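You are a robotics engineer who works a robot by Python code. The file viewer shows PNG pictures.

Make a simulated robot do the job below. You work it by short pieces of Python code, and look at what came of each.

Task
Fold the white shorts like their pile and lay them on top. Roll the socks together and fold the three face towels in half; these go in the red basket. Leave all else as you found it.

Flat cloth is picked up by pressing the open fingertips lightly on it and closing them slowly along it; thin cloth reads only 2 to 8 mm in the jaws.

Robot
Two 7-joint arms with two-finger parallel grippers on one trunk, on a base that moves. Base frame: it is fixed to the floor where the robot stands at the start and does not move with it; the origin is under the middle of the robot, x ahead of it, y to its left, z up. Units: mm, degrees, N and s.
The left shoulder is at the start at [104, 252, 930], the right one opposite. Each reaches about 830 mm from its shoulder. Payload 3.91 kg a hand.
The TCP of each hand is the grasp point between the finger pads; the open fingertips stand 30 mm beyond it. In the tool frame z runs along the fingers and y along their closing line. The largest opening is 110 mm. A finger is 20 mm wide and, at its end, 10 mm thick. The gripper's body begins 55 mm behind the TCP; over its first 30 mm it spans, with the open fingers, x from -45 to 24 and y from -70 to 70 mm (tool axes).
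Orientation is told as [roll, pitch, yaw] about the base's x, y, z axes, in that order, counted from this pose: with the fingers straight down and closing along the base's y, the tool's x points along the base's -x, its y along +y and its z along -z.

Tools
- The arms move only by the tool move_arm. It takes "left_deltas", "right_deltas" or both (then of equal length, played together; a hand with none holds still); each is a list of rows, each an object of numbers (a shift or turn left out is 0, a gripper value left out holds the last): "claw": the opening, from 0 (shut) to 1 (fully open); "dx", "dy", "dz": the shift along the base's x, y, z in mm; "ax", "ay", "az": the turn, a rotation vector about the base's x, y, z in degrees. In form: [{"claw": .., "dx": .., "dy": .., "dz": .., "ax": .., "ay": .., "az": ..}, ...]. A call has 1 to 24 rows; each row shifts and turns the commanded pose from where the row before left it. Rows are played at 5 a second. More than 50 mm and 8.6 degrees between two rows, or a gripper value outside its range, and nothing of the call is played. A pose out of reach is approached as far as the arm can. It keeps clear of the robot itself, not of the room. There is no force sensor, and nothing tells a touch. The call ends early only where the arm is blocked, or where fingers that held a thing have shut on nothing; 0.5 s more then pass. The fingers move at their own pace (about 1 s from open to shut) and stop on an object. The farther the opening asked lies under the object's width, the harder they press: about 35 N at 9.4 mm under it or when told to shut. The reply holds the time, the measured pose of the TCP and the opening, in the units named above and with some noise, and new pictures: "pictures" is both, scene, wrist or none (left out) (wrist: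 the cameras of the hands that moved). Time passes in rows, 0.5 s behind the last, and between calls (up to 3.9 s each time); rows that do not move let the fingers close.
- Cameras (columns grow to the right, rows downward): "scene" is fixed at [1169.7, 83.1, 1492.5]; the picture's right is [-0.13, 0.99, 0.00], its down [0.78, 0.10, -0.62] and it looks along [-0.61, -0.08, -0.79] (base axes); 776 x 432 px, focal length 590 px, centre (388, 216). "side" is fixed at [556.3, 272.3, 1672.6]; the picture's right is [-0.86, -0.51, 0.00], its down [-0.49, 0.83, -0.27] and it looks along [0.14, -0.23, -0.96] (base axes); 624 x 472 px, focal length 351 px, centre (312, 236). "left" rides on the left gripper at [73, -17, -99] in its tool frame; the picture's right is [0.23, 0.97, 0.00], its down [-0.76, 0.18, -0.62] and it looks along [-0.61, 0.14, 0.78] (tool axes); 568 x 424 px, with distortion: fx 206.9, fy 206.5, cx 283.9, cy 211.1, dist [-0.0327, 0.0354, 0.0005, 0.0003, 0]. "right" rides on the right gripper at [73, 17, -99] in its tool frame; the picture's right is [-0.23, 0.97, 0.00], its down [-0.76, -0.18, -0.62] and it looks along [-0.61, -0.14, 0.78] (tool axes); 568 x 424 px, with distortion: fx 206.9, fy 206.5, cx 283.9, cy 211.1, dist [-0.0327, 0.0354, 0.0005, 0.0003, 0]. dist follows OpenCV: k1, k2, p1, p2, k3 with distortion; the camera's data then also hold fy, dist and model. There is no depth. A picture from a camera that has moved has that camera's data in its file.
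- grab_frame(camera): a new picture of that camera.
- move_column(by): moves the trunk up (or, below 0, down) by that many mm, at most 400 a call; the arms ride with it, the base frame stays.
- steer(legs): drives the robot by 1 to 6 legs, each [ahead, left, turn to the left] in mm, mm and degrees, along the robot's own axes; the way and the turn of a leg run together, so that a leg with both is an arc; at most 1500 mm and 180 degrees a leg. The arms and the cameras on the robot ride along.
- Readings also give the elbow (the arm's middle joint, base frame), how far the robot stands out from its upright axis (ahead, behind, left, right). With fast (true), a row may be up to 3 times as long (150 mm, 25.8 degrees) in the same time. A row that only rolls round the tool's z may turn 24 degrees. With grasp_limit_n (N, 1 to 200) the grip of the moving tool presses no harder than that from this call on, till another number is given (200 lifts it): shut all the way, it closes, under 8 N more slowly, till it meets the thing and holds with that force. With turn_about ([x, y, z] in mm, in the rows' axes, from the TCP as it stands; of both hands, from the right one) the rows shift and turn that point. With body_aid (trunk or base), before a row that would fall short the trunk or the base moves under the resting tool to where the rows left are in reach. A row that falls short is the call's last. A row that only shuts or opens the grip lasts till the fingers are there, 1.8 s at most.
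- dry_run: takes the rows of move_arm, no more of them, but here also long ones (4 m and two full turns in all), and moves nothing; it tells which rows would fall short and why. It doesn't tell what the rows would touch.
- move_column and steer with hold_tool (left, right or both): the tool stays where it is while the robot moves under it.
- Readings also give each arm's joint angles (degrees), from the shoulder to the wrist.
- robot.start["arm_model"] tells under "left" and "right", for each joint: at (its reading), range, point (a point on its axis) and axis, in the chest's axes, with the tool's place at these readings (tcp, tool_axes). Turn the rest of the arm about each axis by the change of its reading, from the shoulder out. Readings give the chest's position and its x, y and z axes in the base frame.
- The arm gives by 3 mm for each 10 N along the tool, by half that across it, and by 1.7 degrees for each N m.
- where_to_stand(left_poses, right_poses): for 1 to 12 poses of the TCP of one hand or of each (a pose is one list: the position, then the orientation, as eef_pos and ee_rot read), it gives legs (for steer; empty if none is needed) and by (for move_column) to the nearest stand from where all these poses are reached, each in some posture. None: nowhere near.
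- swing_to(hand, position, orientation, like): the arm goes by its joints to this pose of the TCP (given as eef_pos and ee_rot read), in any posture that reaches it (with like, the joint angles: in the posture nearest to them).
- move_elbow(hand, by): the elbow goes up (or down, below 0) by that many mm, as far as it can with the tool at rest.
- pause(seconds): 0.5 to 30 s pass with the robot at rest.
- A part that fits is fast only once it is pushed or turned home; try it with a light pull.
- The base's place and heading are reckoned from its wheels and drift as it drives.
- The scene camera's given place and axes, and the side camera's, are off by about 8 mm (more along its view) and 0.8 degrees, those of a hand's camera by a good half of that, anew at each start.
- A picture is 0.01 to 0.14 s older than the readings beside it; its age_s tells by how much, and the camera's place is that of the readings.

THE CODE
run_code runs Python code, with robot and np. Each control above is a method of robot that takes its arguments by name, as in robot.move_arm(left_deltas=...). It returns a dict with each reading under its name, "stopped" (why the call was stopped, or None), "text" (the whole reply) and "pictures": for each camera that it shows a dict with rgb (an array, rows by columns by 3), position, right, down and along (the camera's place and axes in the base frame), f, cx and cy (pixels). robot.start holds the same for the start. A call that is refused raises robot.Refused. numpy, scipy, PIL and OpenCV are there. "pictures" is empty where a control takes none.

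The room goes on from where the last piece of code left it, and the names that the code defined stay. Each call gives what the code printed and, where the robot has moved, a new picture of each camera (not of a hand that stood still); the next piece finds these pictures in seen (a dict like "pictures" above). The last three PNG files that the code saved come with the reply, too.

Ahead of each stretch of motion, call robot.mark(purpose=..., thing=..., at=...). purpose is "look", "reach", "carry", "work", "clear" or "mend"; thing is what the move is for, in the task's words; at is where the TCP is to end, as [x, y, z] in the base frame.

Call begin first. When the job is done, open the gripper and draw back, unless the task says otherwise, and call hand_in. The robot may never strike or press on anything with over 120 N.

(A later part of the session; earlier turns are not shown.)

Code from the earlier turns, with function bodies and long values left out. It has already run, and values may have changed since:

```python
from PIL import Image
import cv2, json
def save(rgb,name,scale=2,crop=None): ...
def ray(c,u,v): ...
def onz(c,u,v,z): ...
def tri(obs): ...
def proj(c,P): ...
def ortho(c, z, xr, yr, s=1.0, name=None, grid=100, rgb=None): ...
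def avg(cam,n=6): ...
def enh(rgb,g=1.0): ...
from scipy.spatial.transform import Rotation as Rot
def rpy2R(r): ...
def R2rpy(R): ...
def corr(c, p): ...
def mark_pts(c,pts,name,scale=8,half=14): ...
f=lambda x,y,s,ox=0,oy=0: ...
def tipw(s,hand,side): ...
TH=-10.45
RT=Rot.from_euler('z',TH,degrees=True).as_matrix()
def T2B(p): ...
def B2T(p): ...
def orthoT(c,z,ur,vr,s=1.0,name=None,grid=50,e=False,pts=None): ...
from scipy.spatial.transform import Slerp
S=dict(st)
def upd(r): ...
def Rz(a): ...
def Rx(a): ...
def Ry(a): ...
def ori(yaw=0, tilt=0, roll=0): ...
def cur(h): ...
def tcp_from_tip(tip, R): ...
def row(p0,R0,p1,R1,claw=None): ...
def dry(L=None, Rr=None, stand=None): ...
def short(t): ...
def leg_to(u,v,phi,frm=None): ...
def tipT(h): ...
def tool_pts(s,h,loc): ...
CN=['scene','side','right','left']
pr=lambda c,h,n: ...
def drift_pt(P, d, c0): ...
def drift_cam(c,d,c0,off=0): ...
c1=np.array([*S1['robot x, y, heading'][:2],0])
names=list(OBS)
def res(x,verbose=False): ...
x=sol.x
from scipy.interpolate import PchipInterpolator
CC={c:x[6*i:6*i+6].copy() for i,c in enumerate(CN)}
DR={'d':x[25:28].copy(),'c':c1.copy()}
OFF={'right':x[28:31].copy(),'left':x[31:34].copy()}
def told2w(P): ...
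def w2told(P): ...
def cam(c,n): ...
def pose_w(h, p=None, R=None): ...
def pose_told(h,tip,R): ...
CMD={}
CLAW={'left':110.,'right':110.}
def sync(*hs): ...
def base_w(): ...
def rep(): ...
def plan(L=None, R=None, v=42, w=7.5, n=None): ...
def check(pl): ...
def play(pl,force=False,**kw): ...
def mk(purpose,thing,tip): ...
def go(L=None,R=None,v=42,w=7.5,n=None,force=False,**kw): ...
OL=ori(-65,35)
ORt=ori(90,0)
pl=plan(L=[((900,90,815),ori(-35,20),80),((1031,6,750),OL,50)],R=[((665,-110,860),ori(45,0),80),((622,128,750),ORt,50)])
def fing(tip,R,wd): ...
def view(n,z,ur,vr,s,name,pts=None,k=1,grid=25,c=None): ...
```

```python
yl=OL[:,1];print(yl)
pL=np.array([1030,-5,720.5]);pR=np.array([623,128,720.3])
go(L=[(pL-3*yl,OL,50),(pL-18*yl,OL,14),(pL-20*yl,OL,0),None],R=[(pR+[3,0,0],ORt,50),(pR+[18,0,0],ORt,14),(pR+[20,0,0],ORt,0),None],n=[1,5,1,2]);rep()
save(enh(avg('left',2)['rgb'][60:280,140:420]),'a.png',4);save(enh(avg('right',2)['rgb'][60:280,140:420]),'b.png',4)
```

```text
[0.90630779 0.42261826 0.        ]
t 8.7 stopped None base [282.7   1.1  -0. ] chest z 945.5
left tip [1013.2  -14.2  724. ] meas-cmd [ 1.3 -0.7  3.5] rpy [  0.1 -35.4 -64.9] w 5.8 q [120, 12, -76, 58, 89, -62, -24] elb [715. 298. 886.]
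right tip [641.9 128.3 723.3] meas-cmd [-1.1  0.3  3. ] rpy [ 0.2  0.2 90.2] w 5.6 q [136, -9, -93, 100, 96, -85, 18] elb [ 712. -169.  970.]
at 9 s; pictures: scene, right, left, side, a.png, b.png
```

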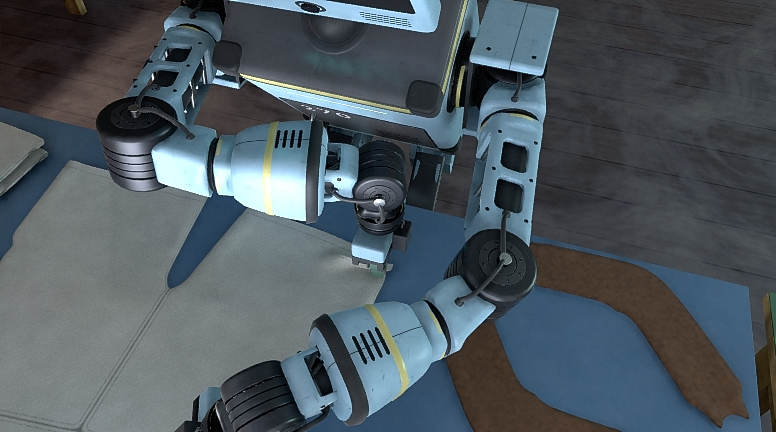

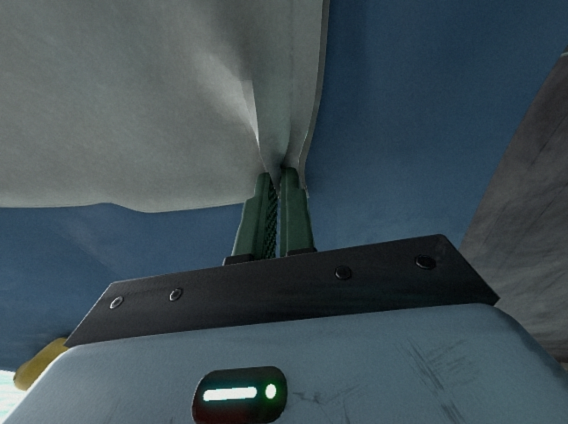

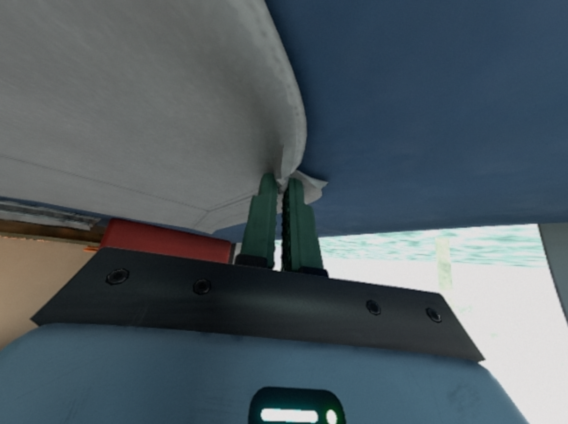

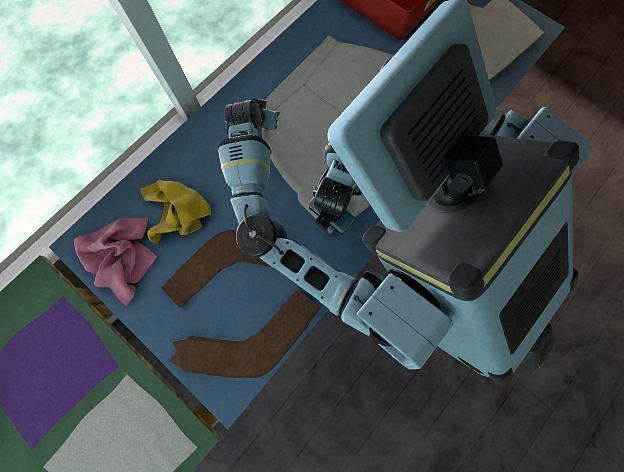

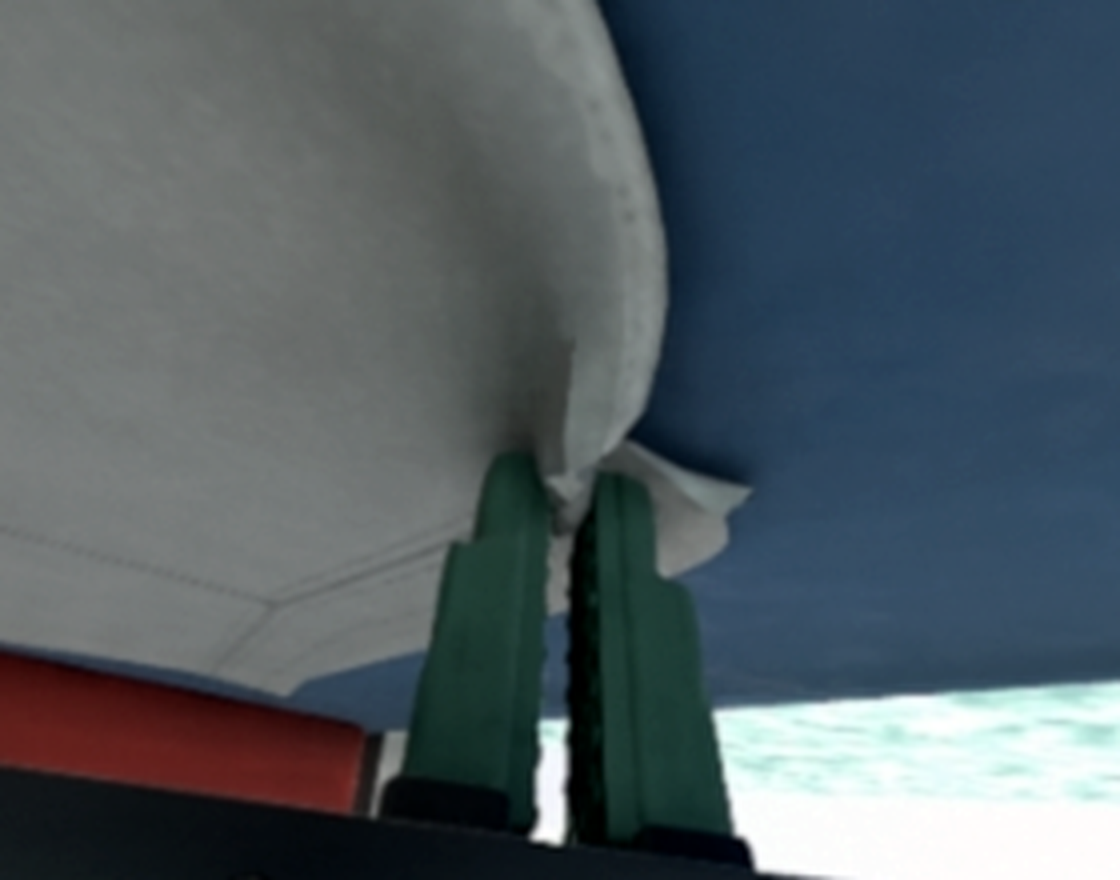

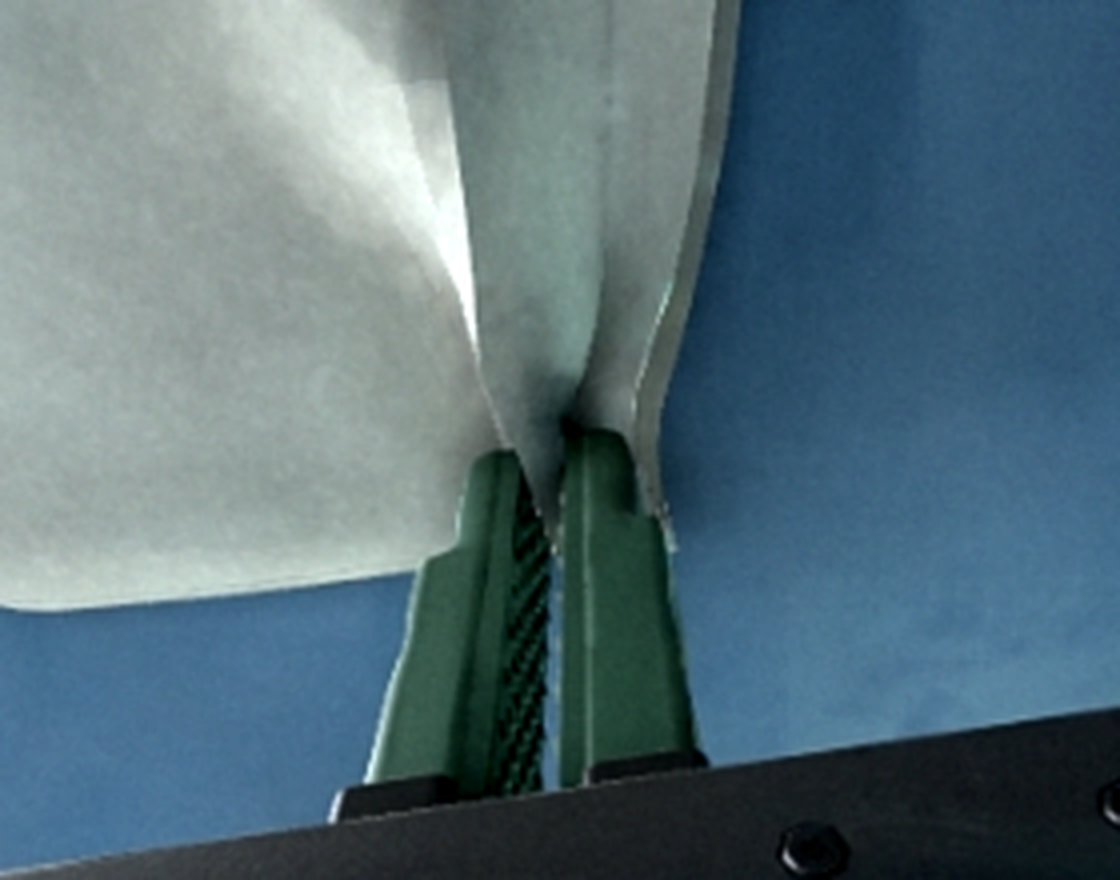

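```python
mk('work','white shorts',(640,-465,745))
go(L=[((1012,-17,745),OL,0),((1013,-32,790),OL,0)],R=[((642,112,765),ORt,0),((635,-15,850),ORt,0)],v=[18,30]);rep()
```

```text
t 11.1 stopped None base [282.8   1.1  -0. ] chest z 941.8
left tip [1013.4  -32.8  790.4] meas-cmd [ 0.4 -0.8  0.4] rpy [ -0.1 -35.3 -64.8] w 2.8 q [127, 9, -76, 55, 93, -67, -22] elb [721. 281. 924.]
right tip [635.1 -15.1 850. ] meas-cmd [ 0.1 -0.1 -0. ] rpy [ 0.   0.2 89.8] w 5.4 q [147, 16, -78, 120, 113, -96, 17] elb [ 702. -311. 1032.]
at 12 s; pictures: scene, right, left, side
```

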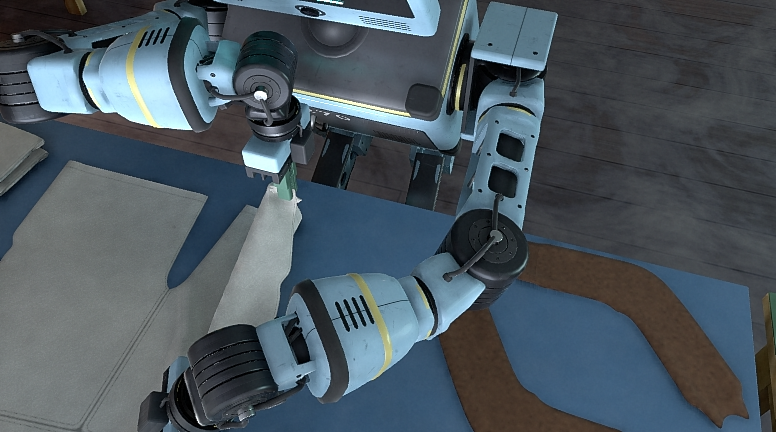

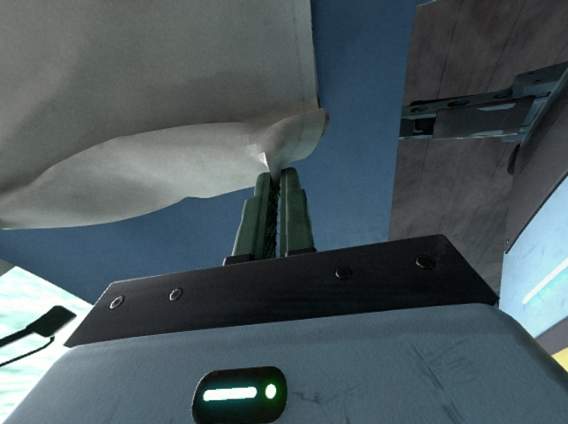

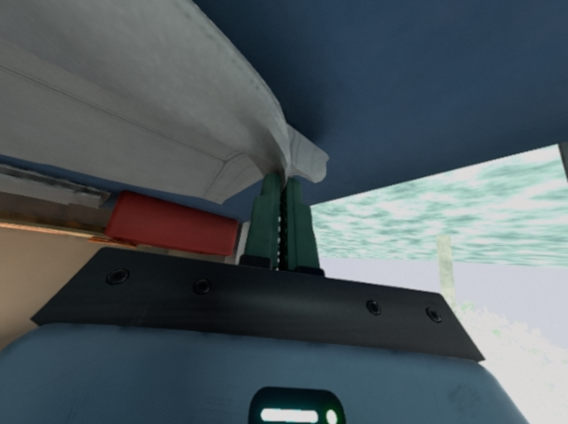

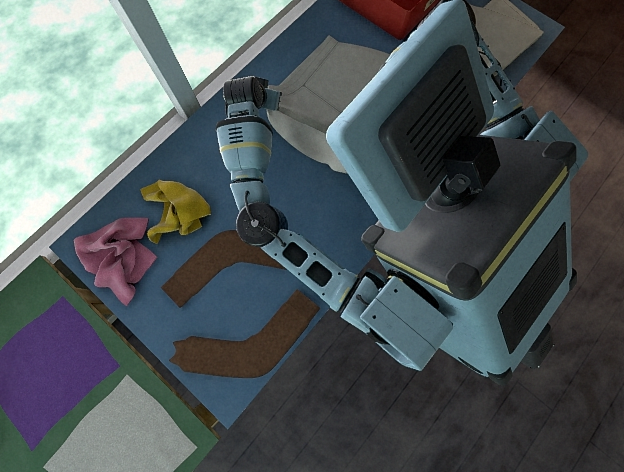

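```python
def drive(legs,**kw):
    x0,y0,h0=S['robot x, y, heading'];old={h:(cur(h),CMD[h]) for h in CMD}
    bw=told2w([x0,y0,0])
    r=upd(robot.steer(legs=legs,**kw))
    x1,y1,h1=S['robot x, y, heading']
    sync()
    if r['stopped']:print('STOPPED',r['stopped'])
    return r
drive([[0,-280,0]]);rep()
```

```text
t 15.1 stopped None base [ 284.5 -287.7   -0. ] chest z 941.7
left tip [1012.  -322.   790.2] meas-cmd [0. 0. 0.] rpy [  0.  -35.2 -64.8] w 2.8 q [127, 9, -76, 55, 93, -67, -22] elb [721.  -7. 924.]
right tip [ 634.1 -305.   850.1] meas-cmd [0. 0. 0.] rpy [ 0.   0.1 89.8] w 5.4 q [147, 16, -78, 120, 113, -96, 17] elb [ 704. -600. 1032.]
at 16 s; pictures: scene, right, left, side
```

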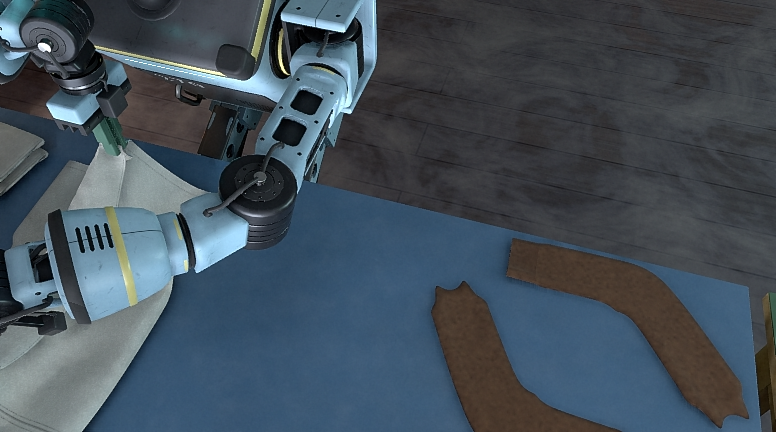

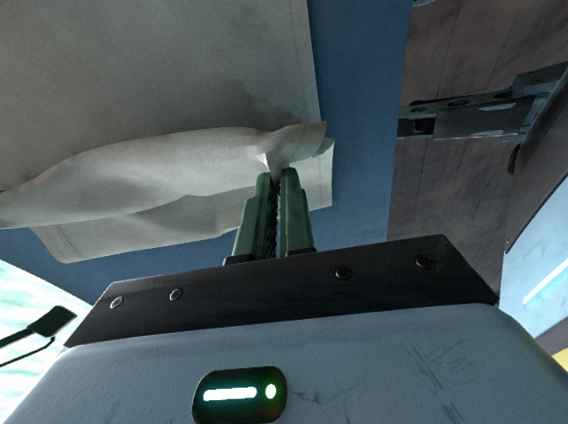

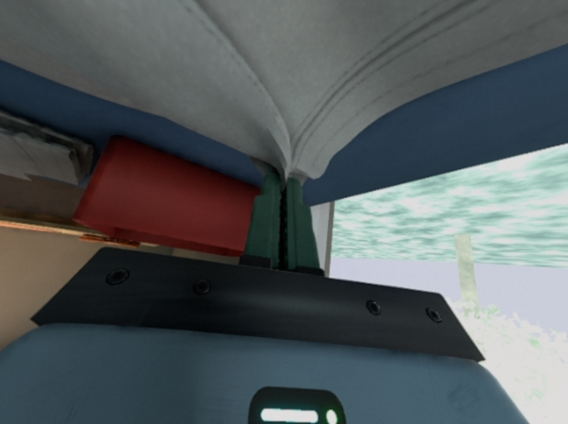

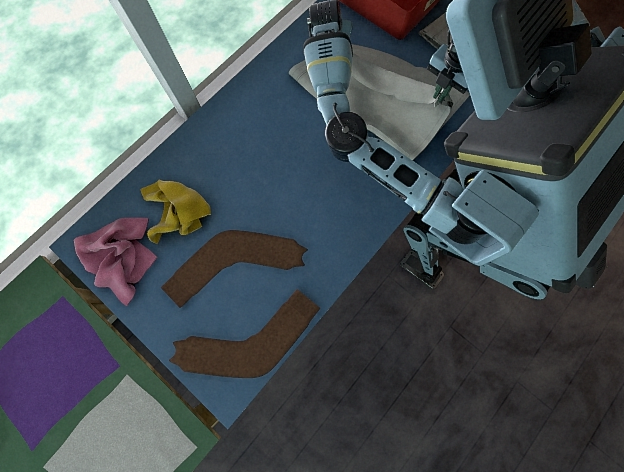

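```python
sd2=avg('side',4);sc2=avg('scene',4)
I1=view('side',724,(500,1150),(-600,50),1.5,None,grid=50,c=sd2);I2=view('scene',724,(500,1150),(-600,50),1.5,None,grid=50,c=sc2)
Image.fromarray(np.hstack([np.array(I1),np.array(I2)])).save('a.png')
view('right',724,(450,1150),(-600,50),1.5,'b.png',k=3,grid=50)
def overlay_tips(c,n,hs,name,scale=6,half=45):
    C=cam(c,n);tiles=[]
    for h in hs:
        wd=S[h+'_width']/2;P=told2w(tool_pts(S,h,[(a,s*(wd+b),z) for a in(-10,10) for s in(-1,1) for b,z in((0,30),(10,30))])+OFF[h]);uv=proj(C,P);u,v=uv.mean(0)
        M=np.float32([[scale,0,(half-u)*scale],[0,scale,(half-v)*scale]])
        t=enh(cv2.warpAffine(c['rgb'],M,(2*half*scale,2*half*scale),flags=cv2.INTER_CUBIC)).copy()
        for q in uv:cv2.circle(t,(int((q[0]-u+half)*scale),int((q[1]-v+half)*scale)),2,(255,0,0),-1)
        tiles.append(t)
    im=np.hstack(tiles)
    if name:Image.fromarray(im).save(name)
    return im
Image.fromarray(np.hstack([overlay_tips(sc2,'scene',['right'],None,10,30),overlay_tips(sd2,'side',['right'],None,10,30)])).save('c.png')
```

```text
at 16 s; pictures: a.png, b.png, c.png
```

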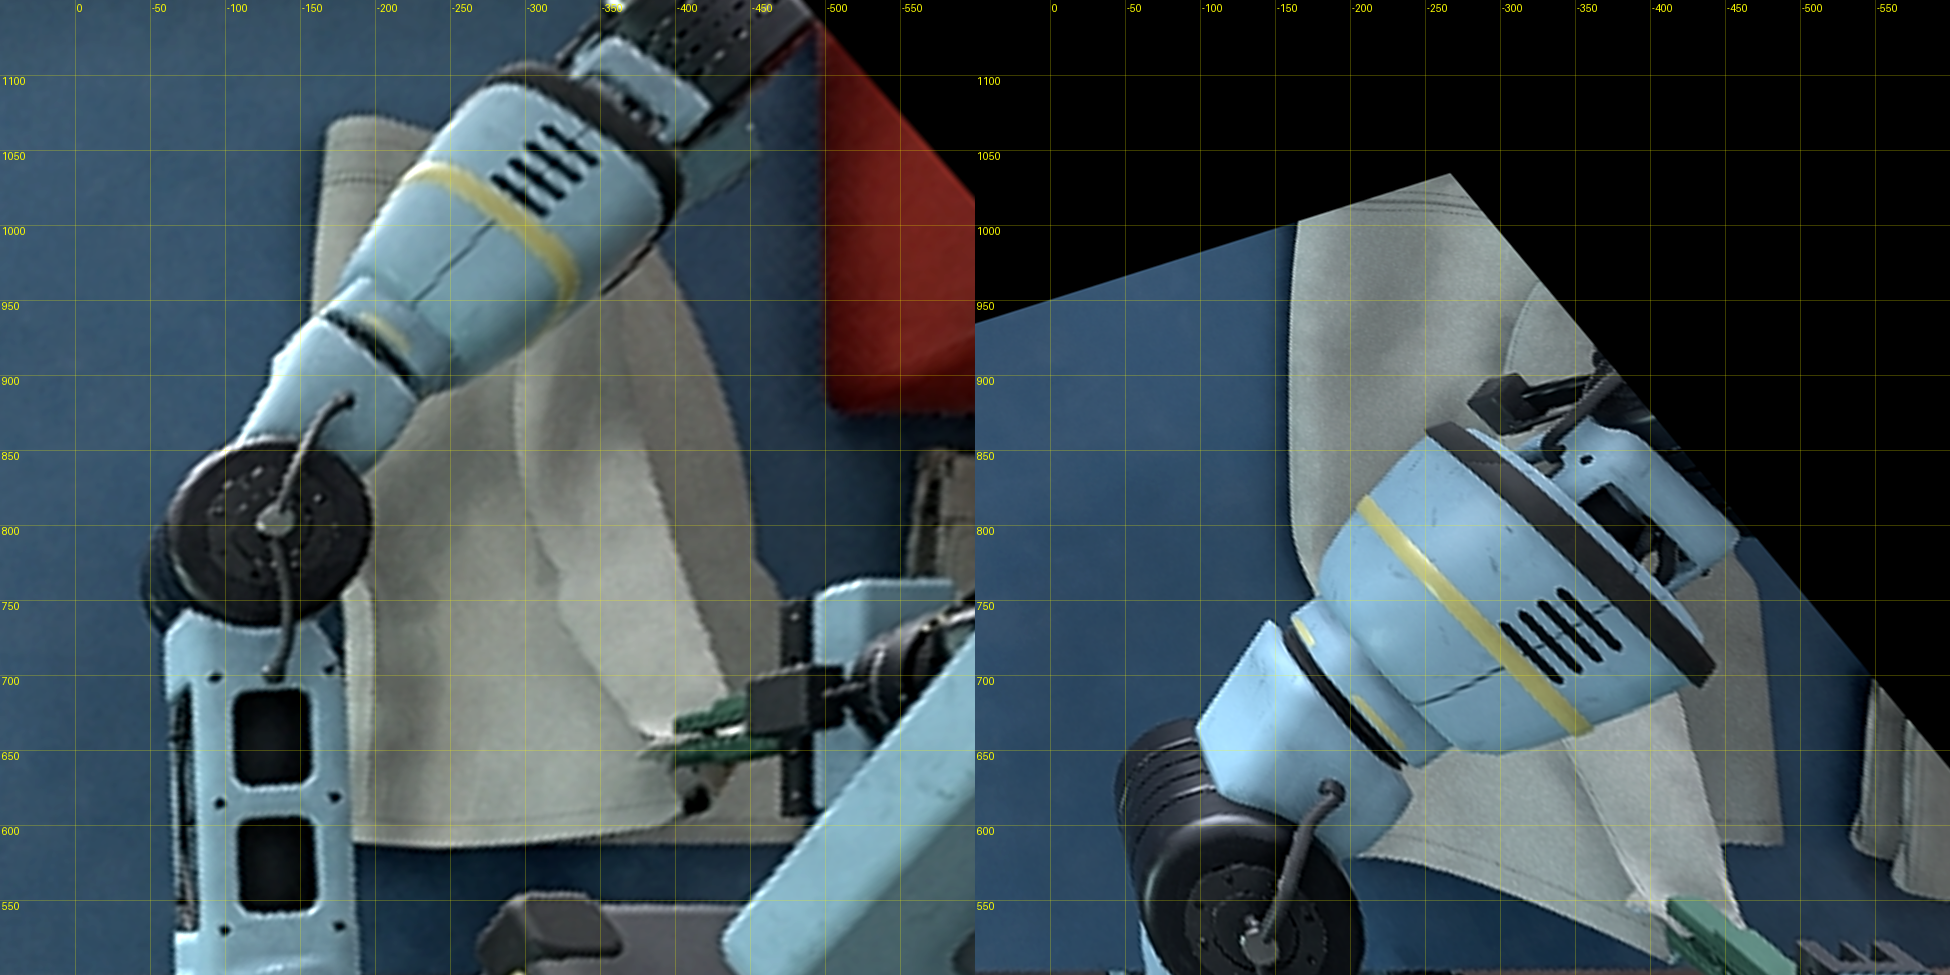

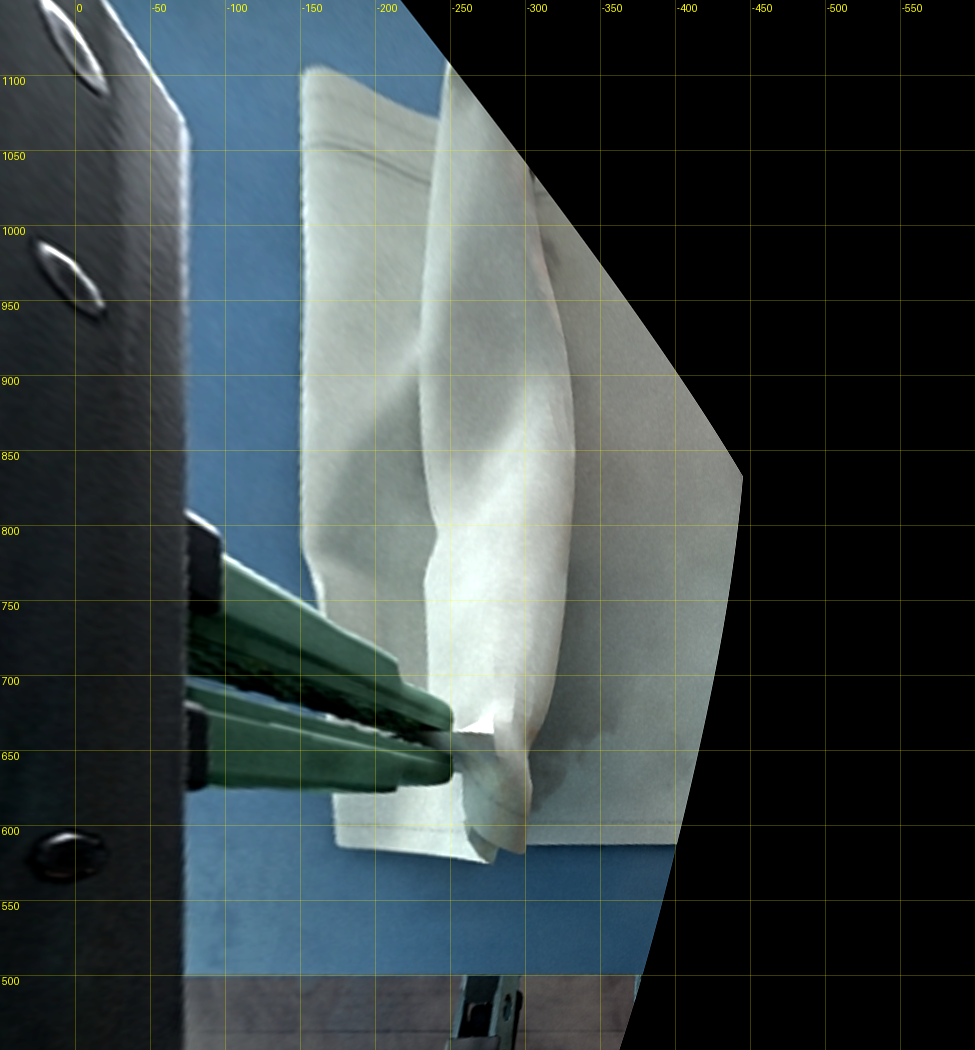

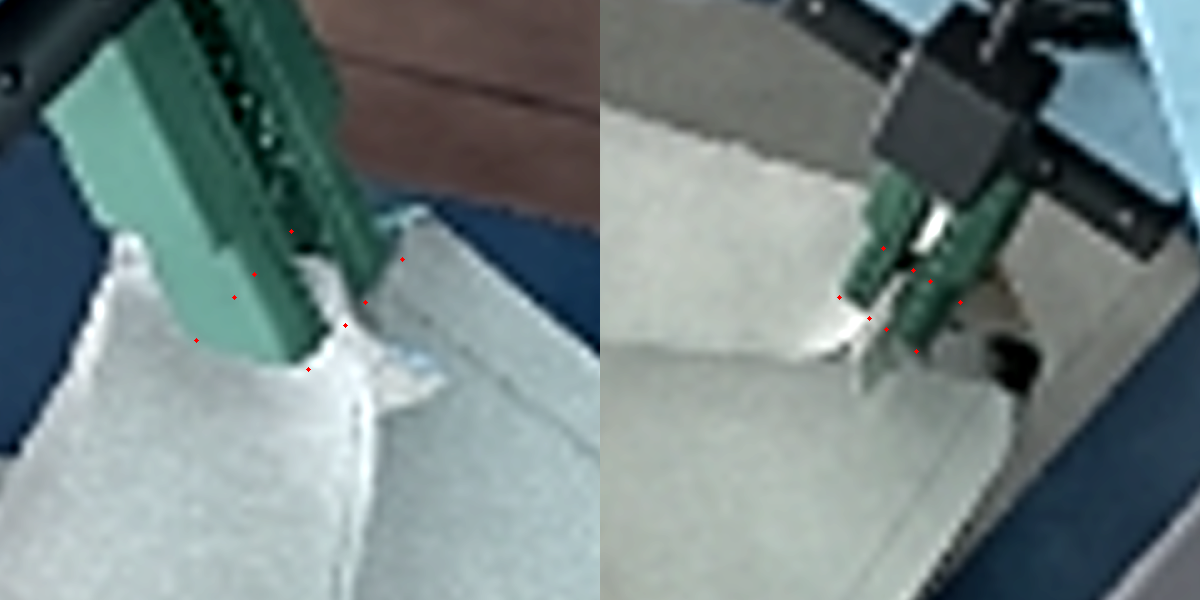

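```python
for tl in (75,65):
    pl=plan(L=[((1013,-328,780),ori(-65,32),0),((1014,-335,765),ori(-65,28),0)],R=[((638,-385,842),ori(90,35),0),((641,-447,812),ori(90,tl),0)],v=25)
    print(check(pl))
```

```text
(11, 'every row is in reach')
(9, 'every row is in reach')
at 16 s; pictures: scene, side
```

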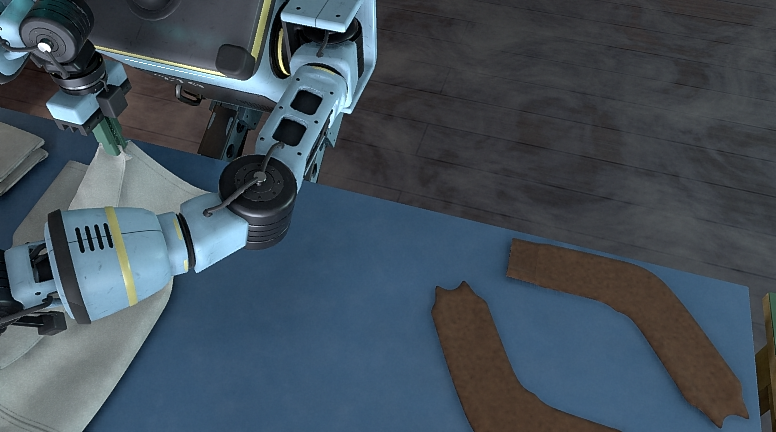

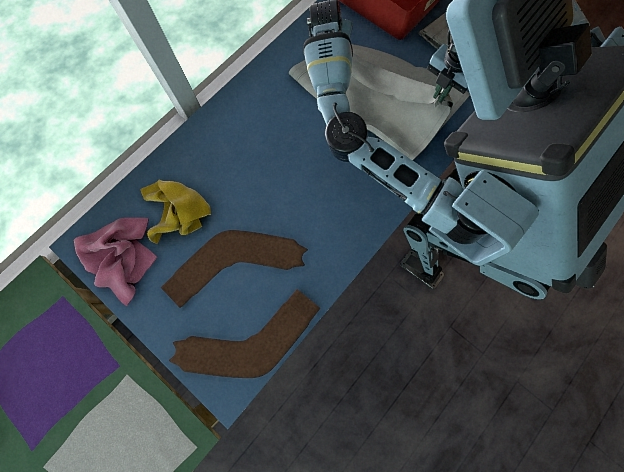

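```python
go(L=[((1013,-328,780),ori(-65,32),0),((1014,-335,765),ori(-65,28),0)],R=[((638,-385,842),ori(90,35),0),((641,-445,815),ori(90,72),0)],v=28);rep()
def both(z,ur,vr,s,name,k=3,grid=50):
    I1=view('side',z,ur,vr,s,None,grid=grid,k=k);I2=view('scene',z,ur,vr,s,None,grid=grid,k=k)
    Image.fromarray(np.hstack([np.array(I1),np.array(I2)])).save(name)
both(730,(500,1150),(-600,-50),1.5,'a.png')
```

```text
t 18.5 stopped None base [ 284.6 -287.3   -0. ] chest z 941.7
left tip [1013.7 -333.9  765.4] meas-cmd [-0.3  1.1  0.4] rpy [ -0.1 -28.  -65.1] w 2.8 q [128, 2, -78, 44, 92, -72, -25] elb [722. -53. 927.]
right tip [ 641.2 -443.1  814.2] meas-cmd [ 0.2  1.9 -0.8] rpy [ -0.1 -71.8  90.2] w 5.4 q [90, 88, -57, 139, 150, -41, -74] elb [ 432. -870.  918.]
at 19 s; pictures: scene, right, left, side, a.png
```

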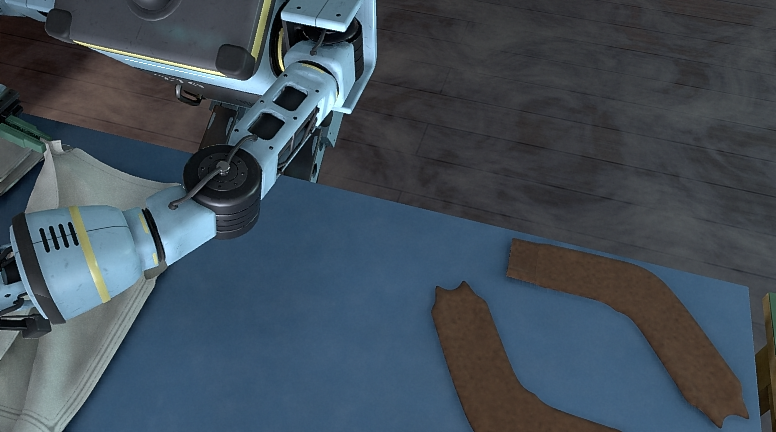

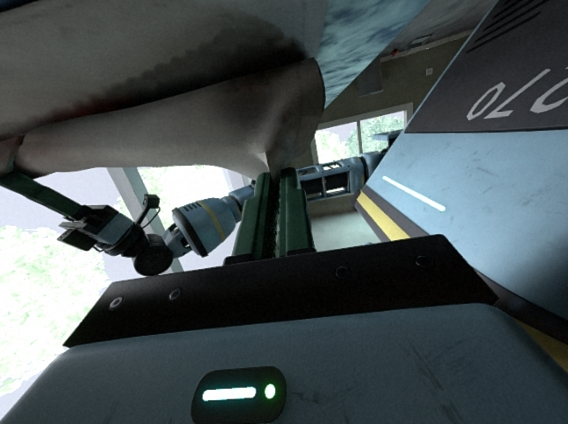

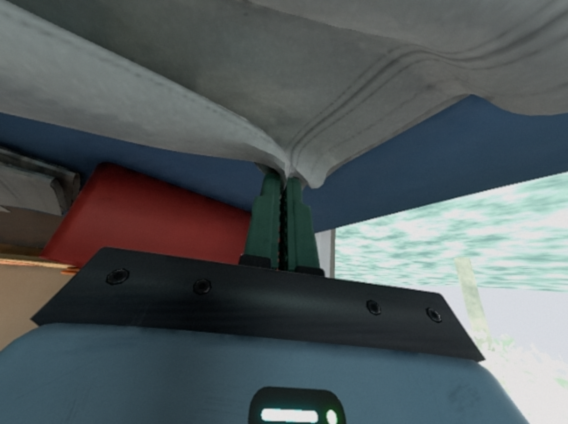

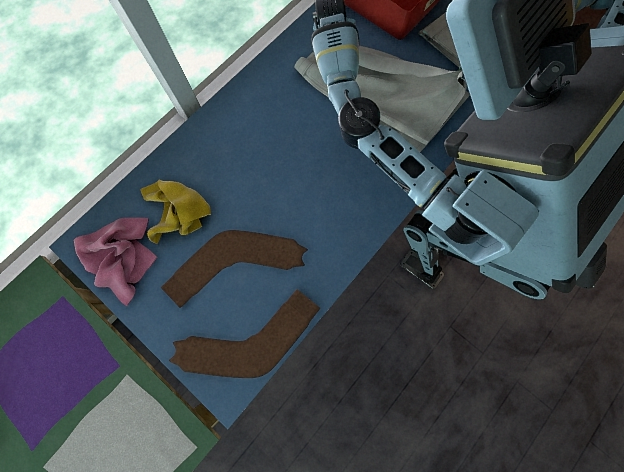

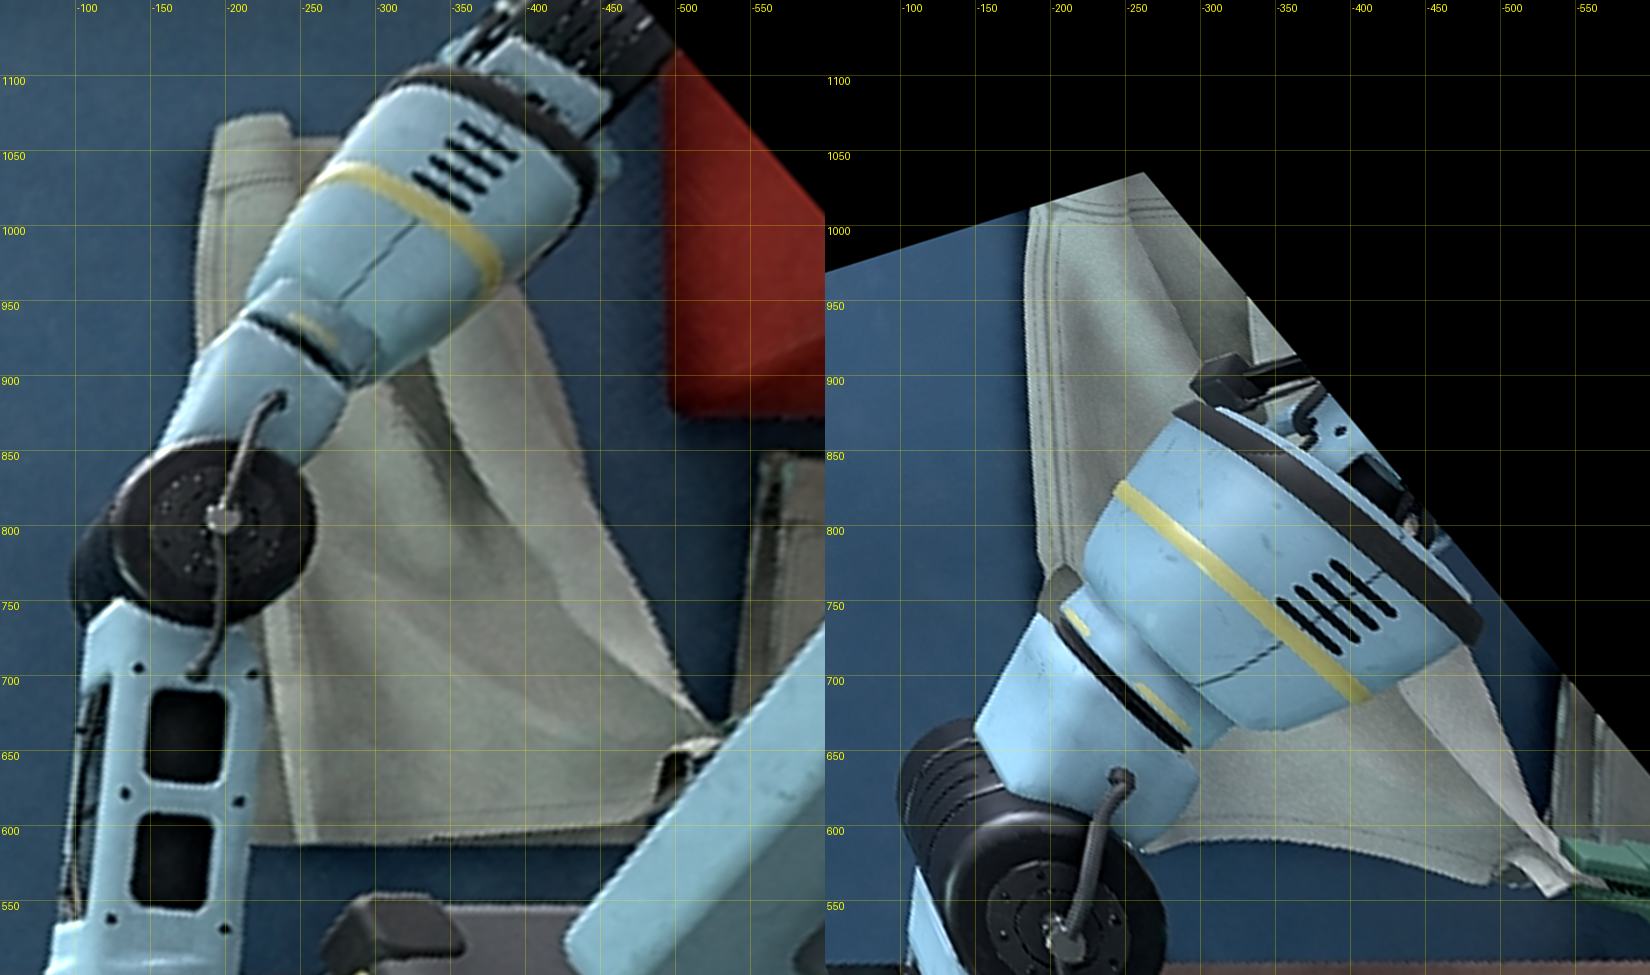

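```python
save(enh(avg('side',4)['rgb'][0:170,280:490]),'a.png',6)
save(enh(avg('left',3)['rgb'][0:260,:],0.8),'b.png',2.5)
save(enh(avg('right',3)['rgb'][0:260,:],0.7),'c.png',2.5)
```

```text
at 19 s; pictures: a.png, b.png, c.png
```

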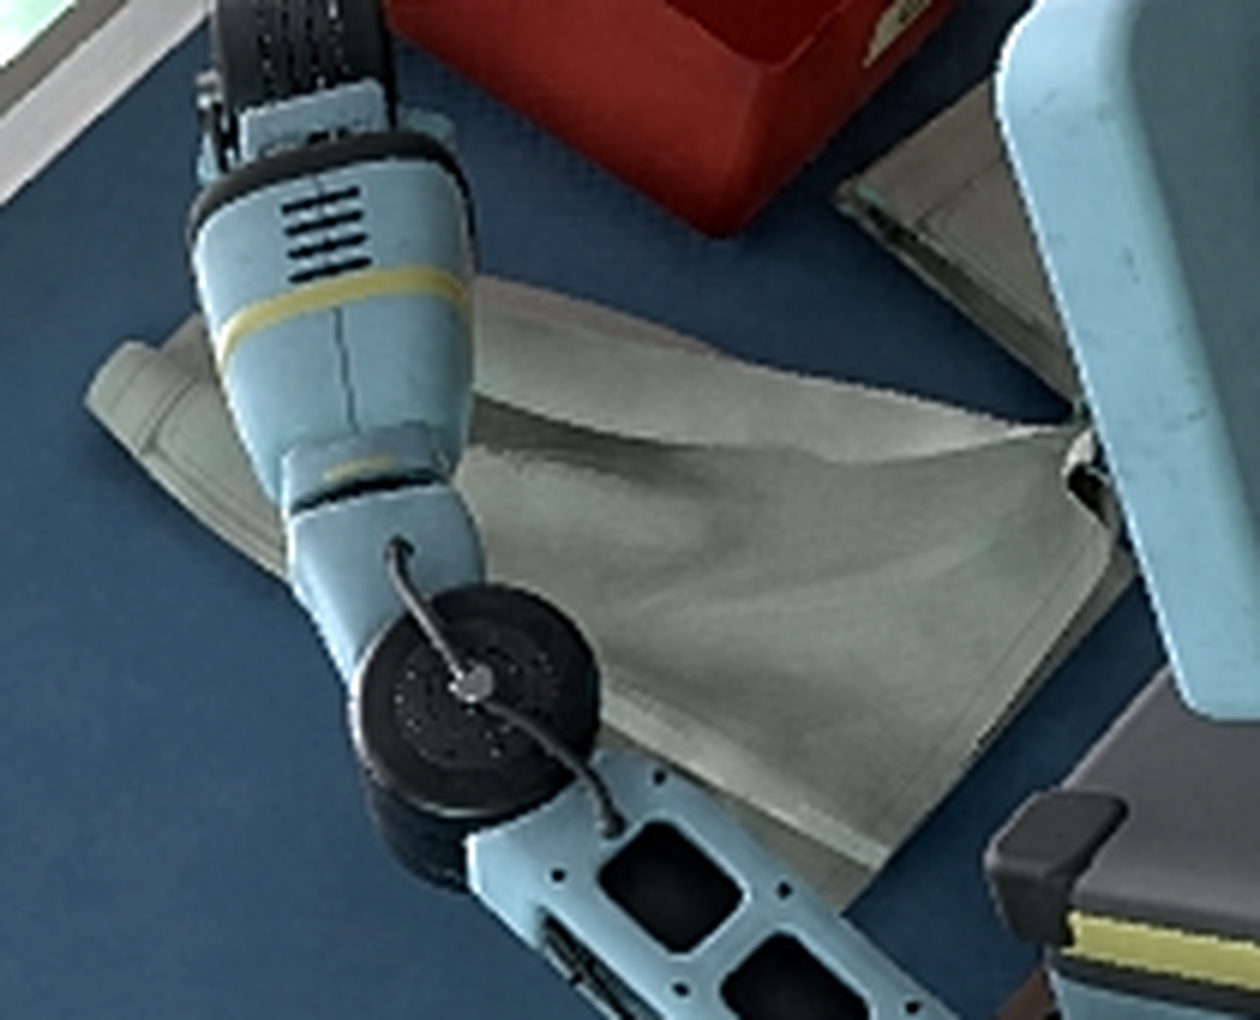

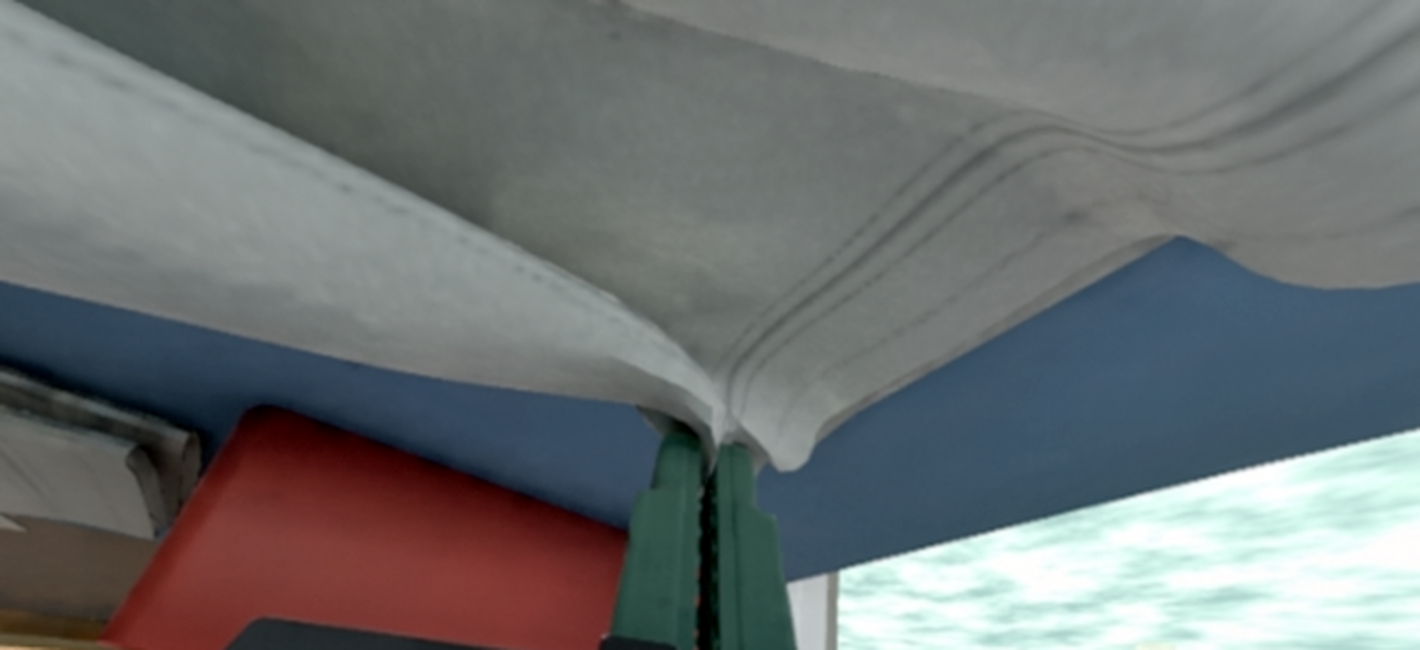

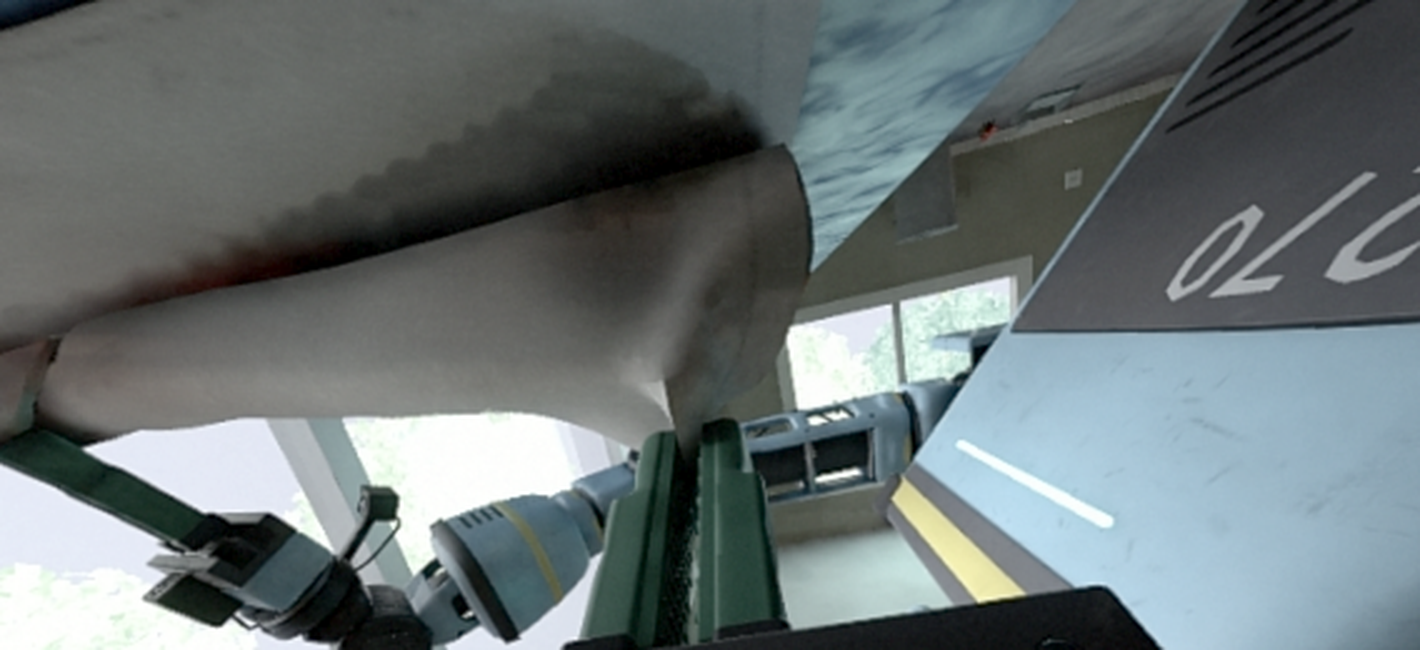

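```python
pl=plan(L=[((1015,-350,750),ori(-62,30),0),((1016,-362,737),ori(-60,32),0),((1016,-362,737),ori(-60,32),45)],R=[((644,-447,782),ori(90,55),0),((644,-455,745),ori(90,38),0),((644,-455,745),ori(90,38),50)],v=16,n=[0,0,3])
print(check(pl))
play(pl);rep()
both(730,(500,1150),(-600,-50),1.5,'a.png')
```

```text
(9, 'every row is in reach')
t 21.2 stopped None base [ 284.6 -287.3   -0. ] chest z 941.0
left tip [1016.1 -361.7  736.6] meas-cmd [ 0.1  0.3 -0.4] rpy [ -0.2 -32.1 -60. ] w 44.8 q [125, 1, -79, 47, 88, -64, -16] elb [721. -56. 905.]
right tip [ 644.  -453.7  745. ] meas-cmd [-0.   1.3  0. ] rpy [  0.1 -38.   89.8] w 50.2 q [104, 75, -62, 143, 105, -62, -28] elb [ 498. -853.  893.]
at 21 s; pictures: scene, right, left, side, a.png
```

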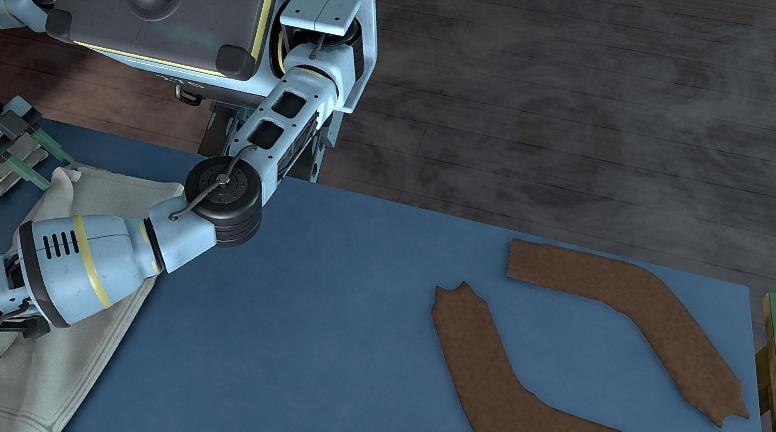

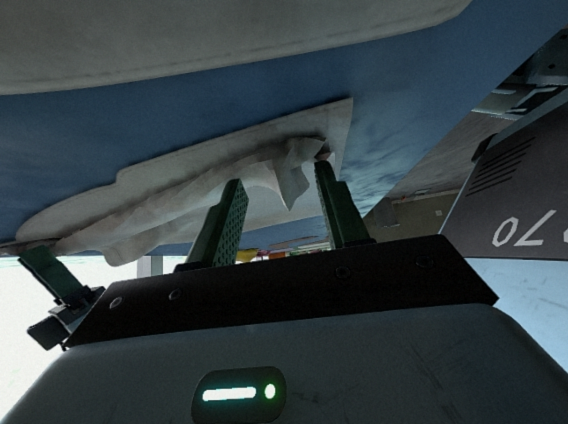

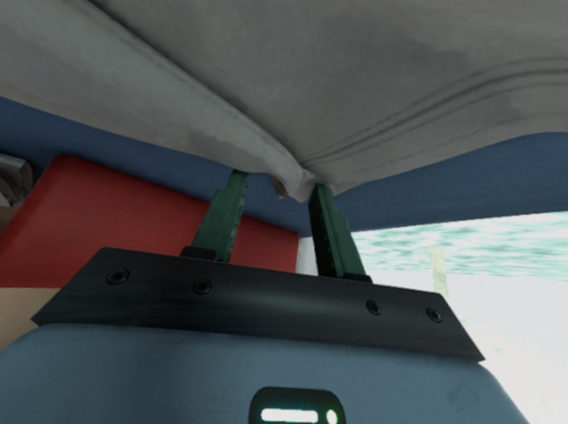

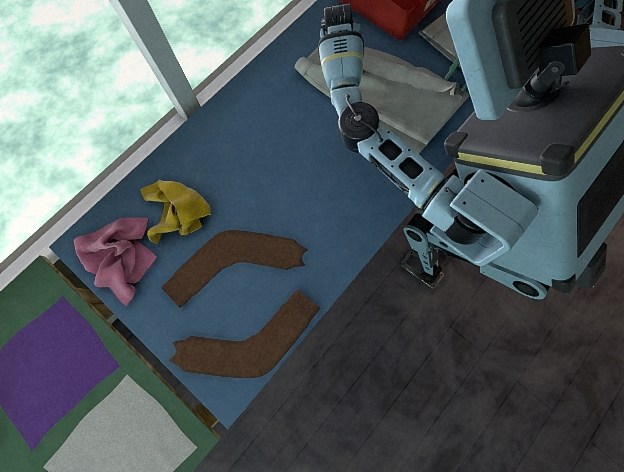

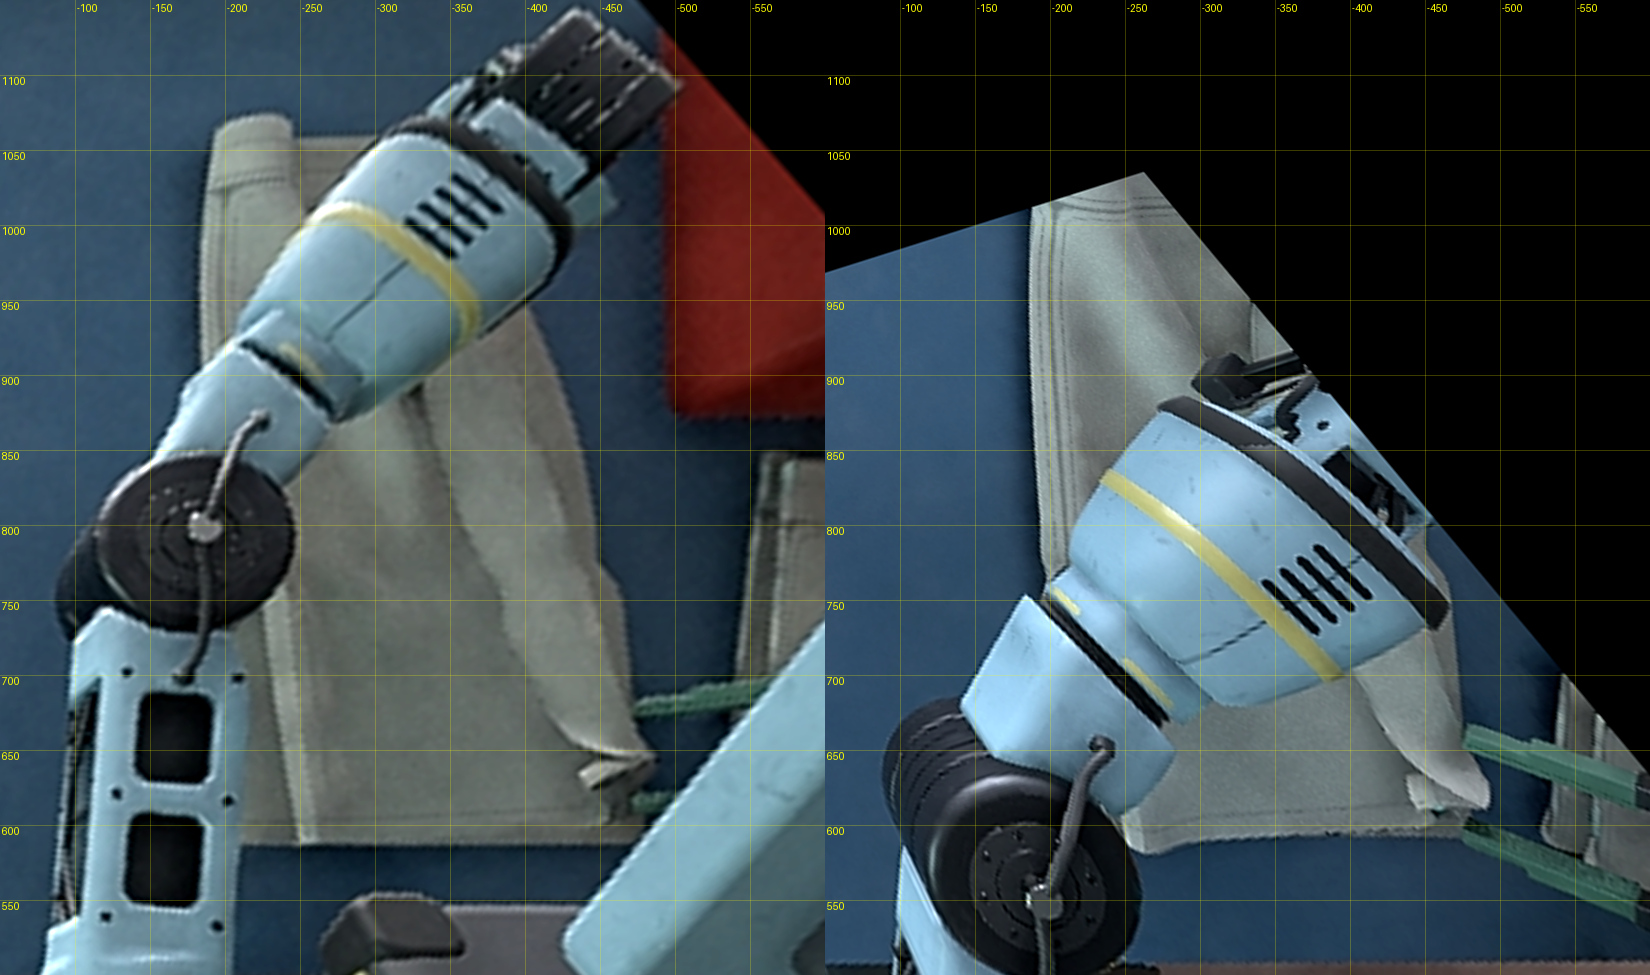

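```python
mk('mend','white shorts',(790,-325,780))
OS=ori(-73,8)
go(L=[((1005,-352,775),ori(-62,30),60),((790,-320,785),OS,90)],R=[((644,-468,785),ori(90,32),50),((640,-480,850),ori(90,8),50)],v=32);rep()
view('right',730,(540,1120),(-560,-100),2,'a.png',k=3,grid=50)
view('left',730,(540,1120),(-560,-100),2,'b.png',k=3,grid=50)
both(730,(500,1150),(-600,-50),1.5,'c.png')
```

```text
t 23.6 stopped None base [ 284.6 -287.3   -0. ] chest z 943.4
left tip [ 790.2 -318.3  785.2] meas-cmd [0.2 1.7 0.2] rpy [  0.1  -7.9 -72.9] w 89.6 q [134, 14, -83, 96, 94, -90, 11] elb [717.  16. 959.]
right tip [ 640.8 -478.7  850.9] meas-cmd [0.8 1.3 0.9] rpy [-0.2 -7.7 90. ] w 50.2 q [131, 53, -59, 137, 115, -103, -2] elb [ 612. -788.  953.]
at 24 s; pictures: scene, right, left, side, a.png, b.png, c.png
```

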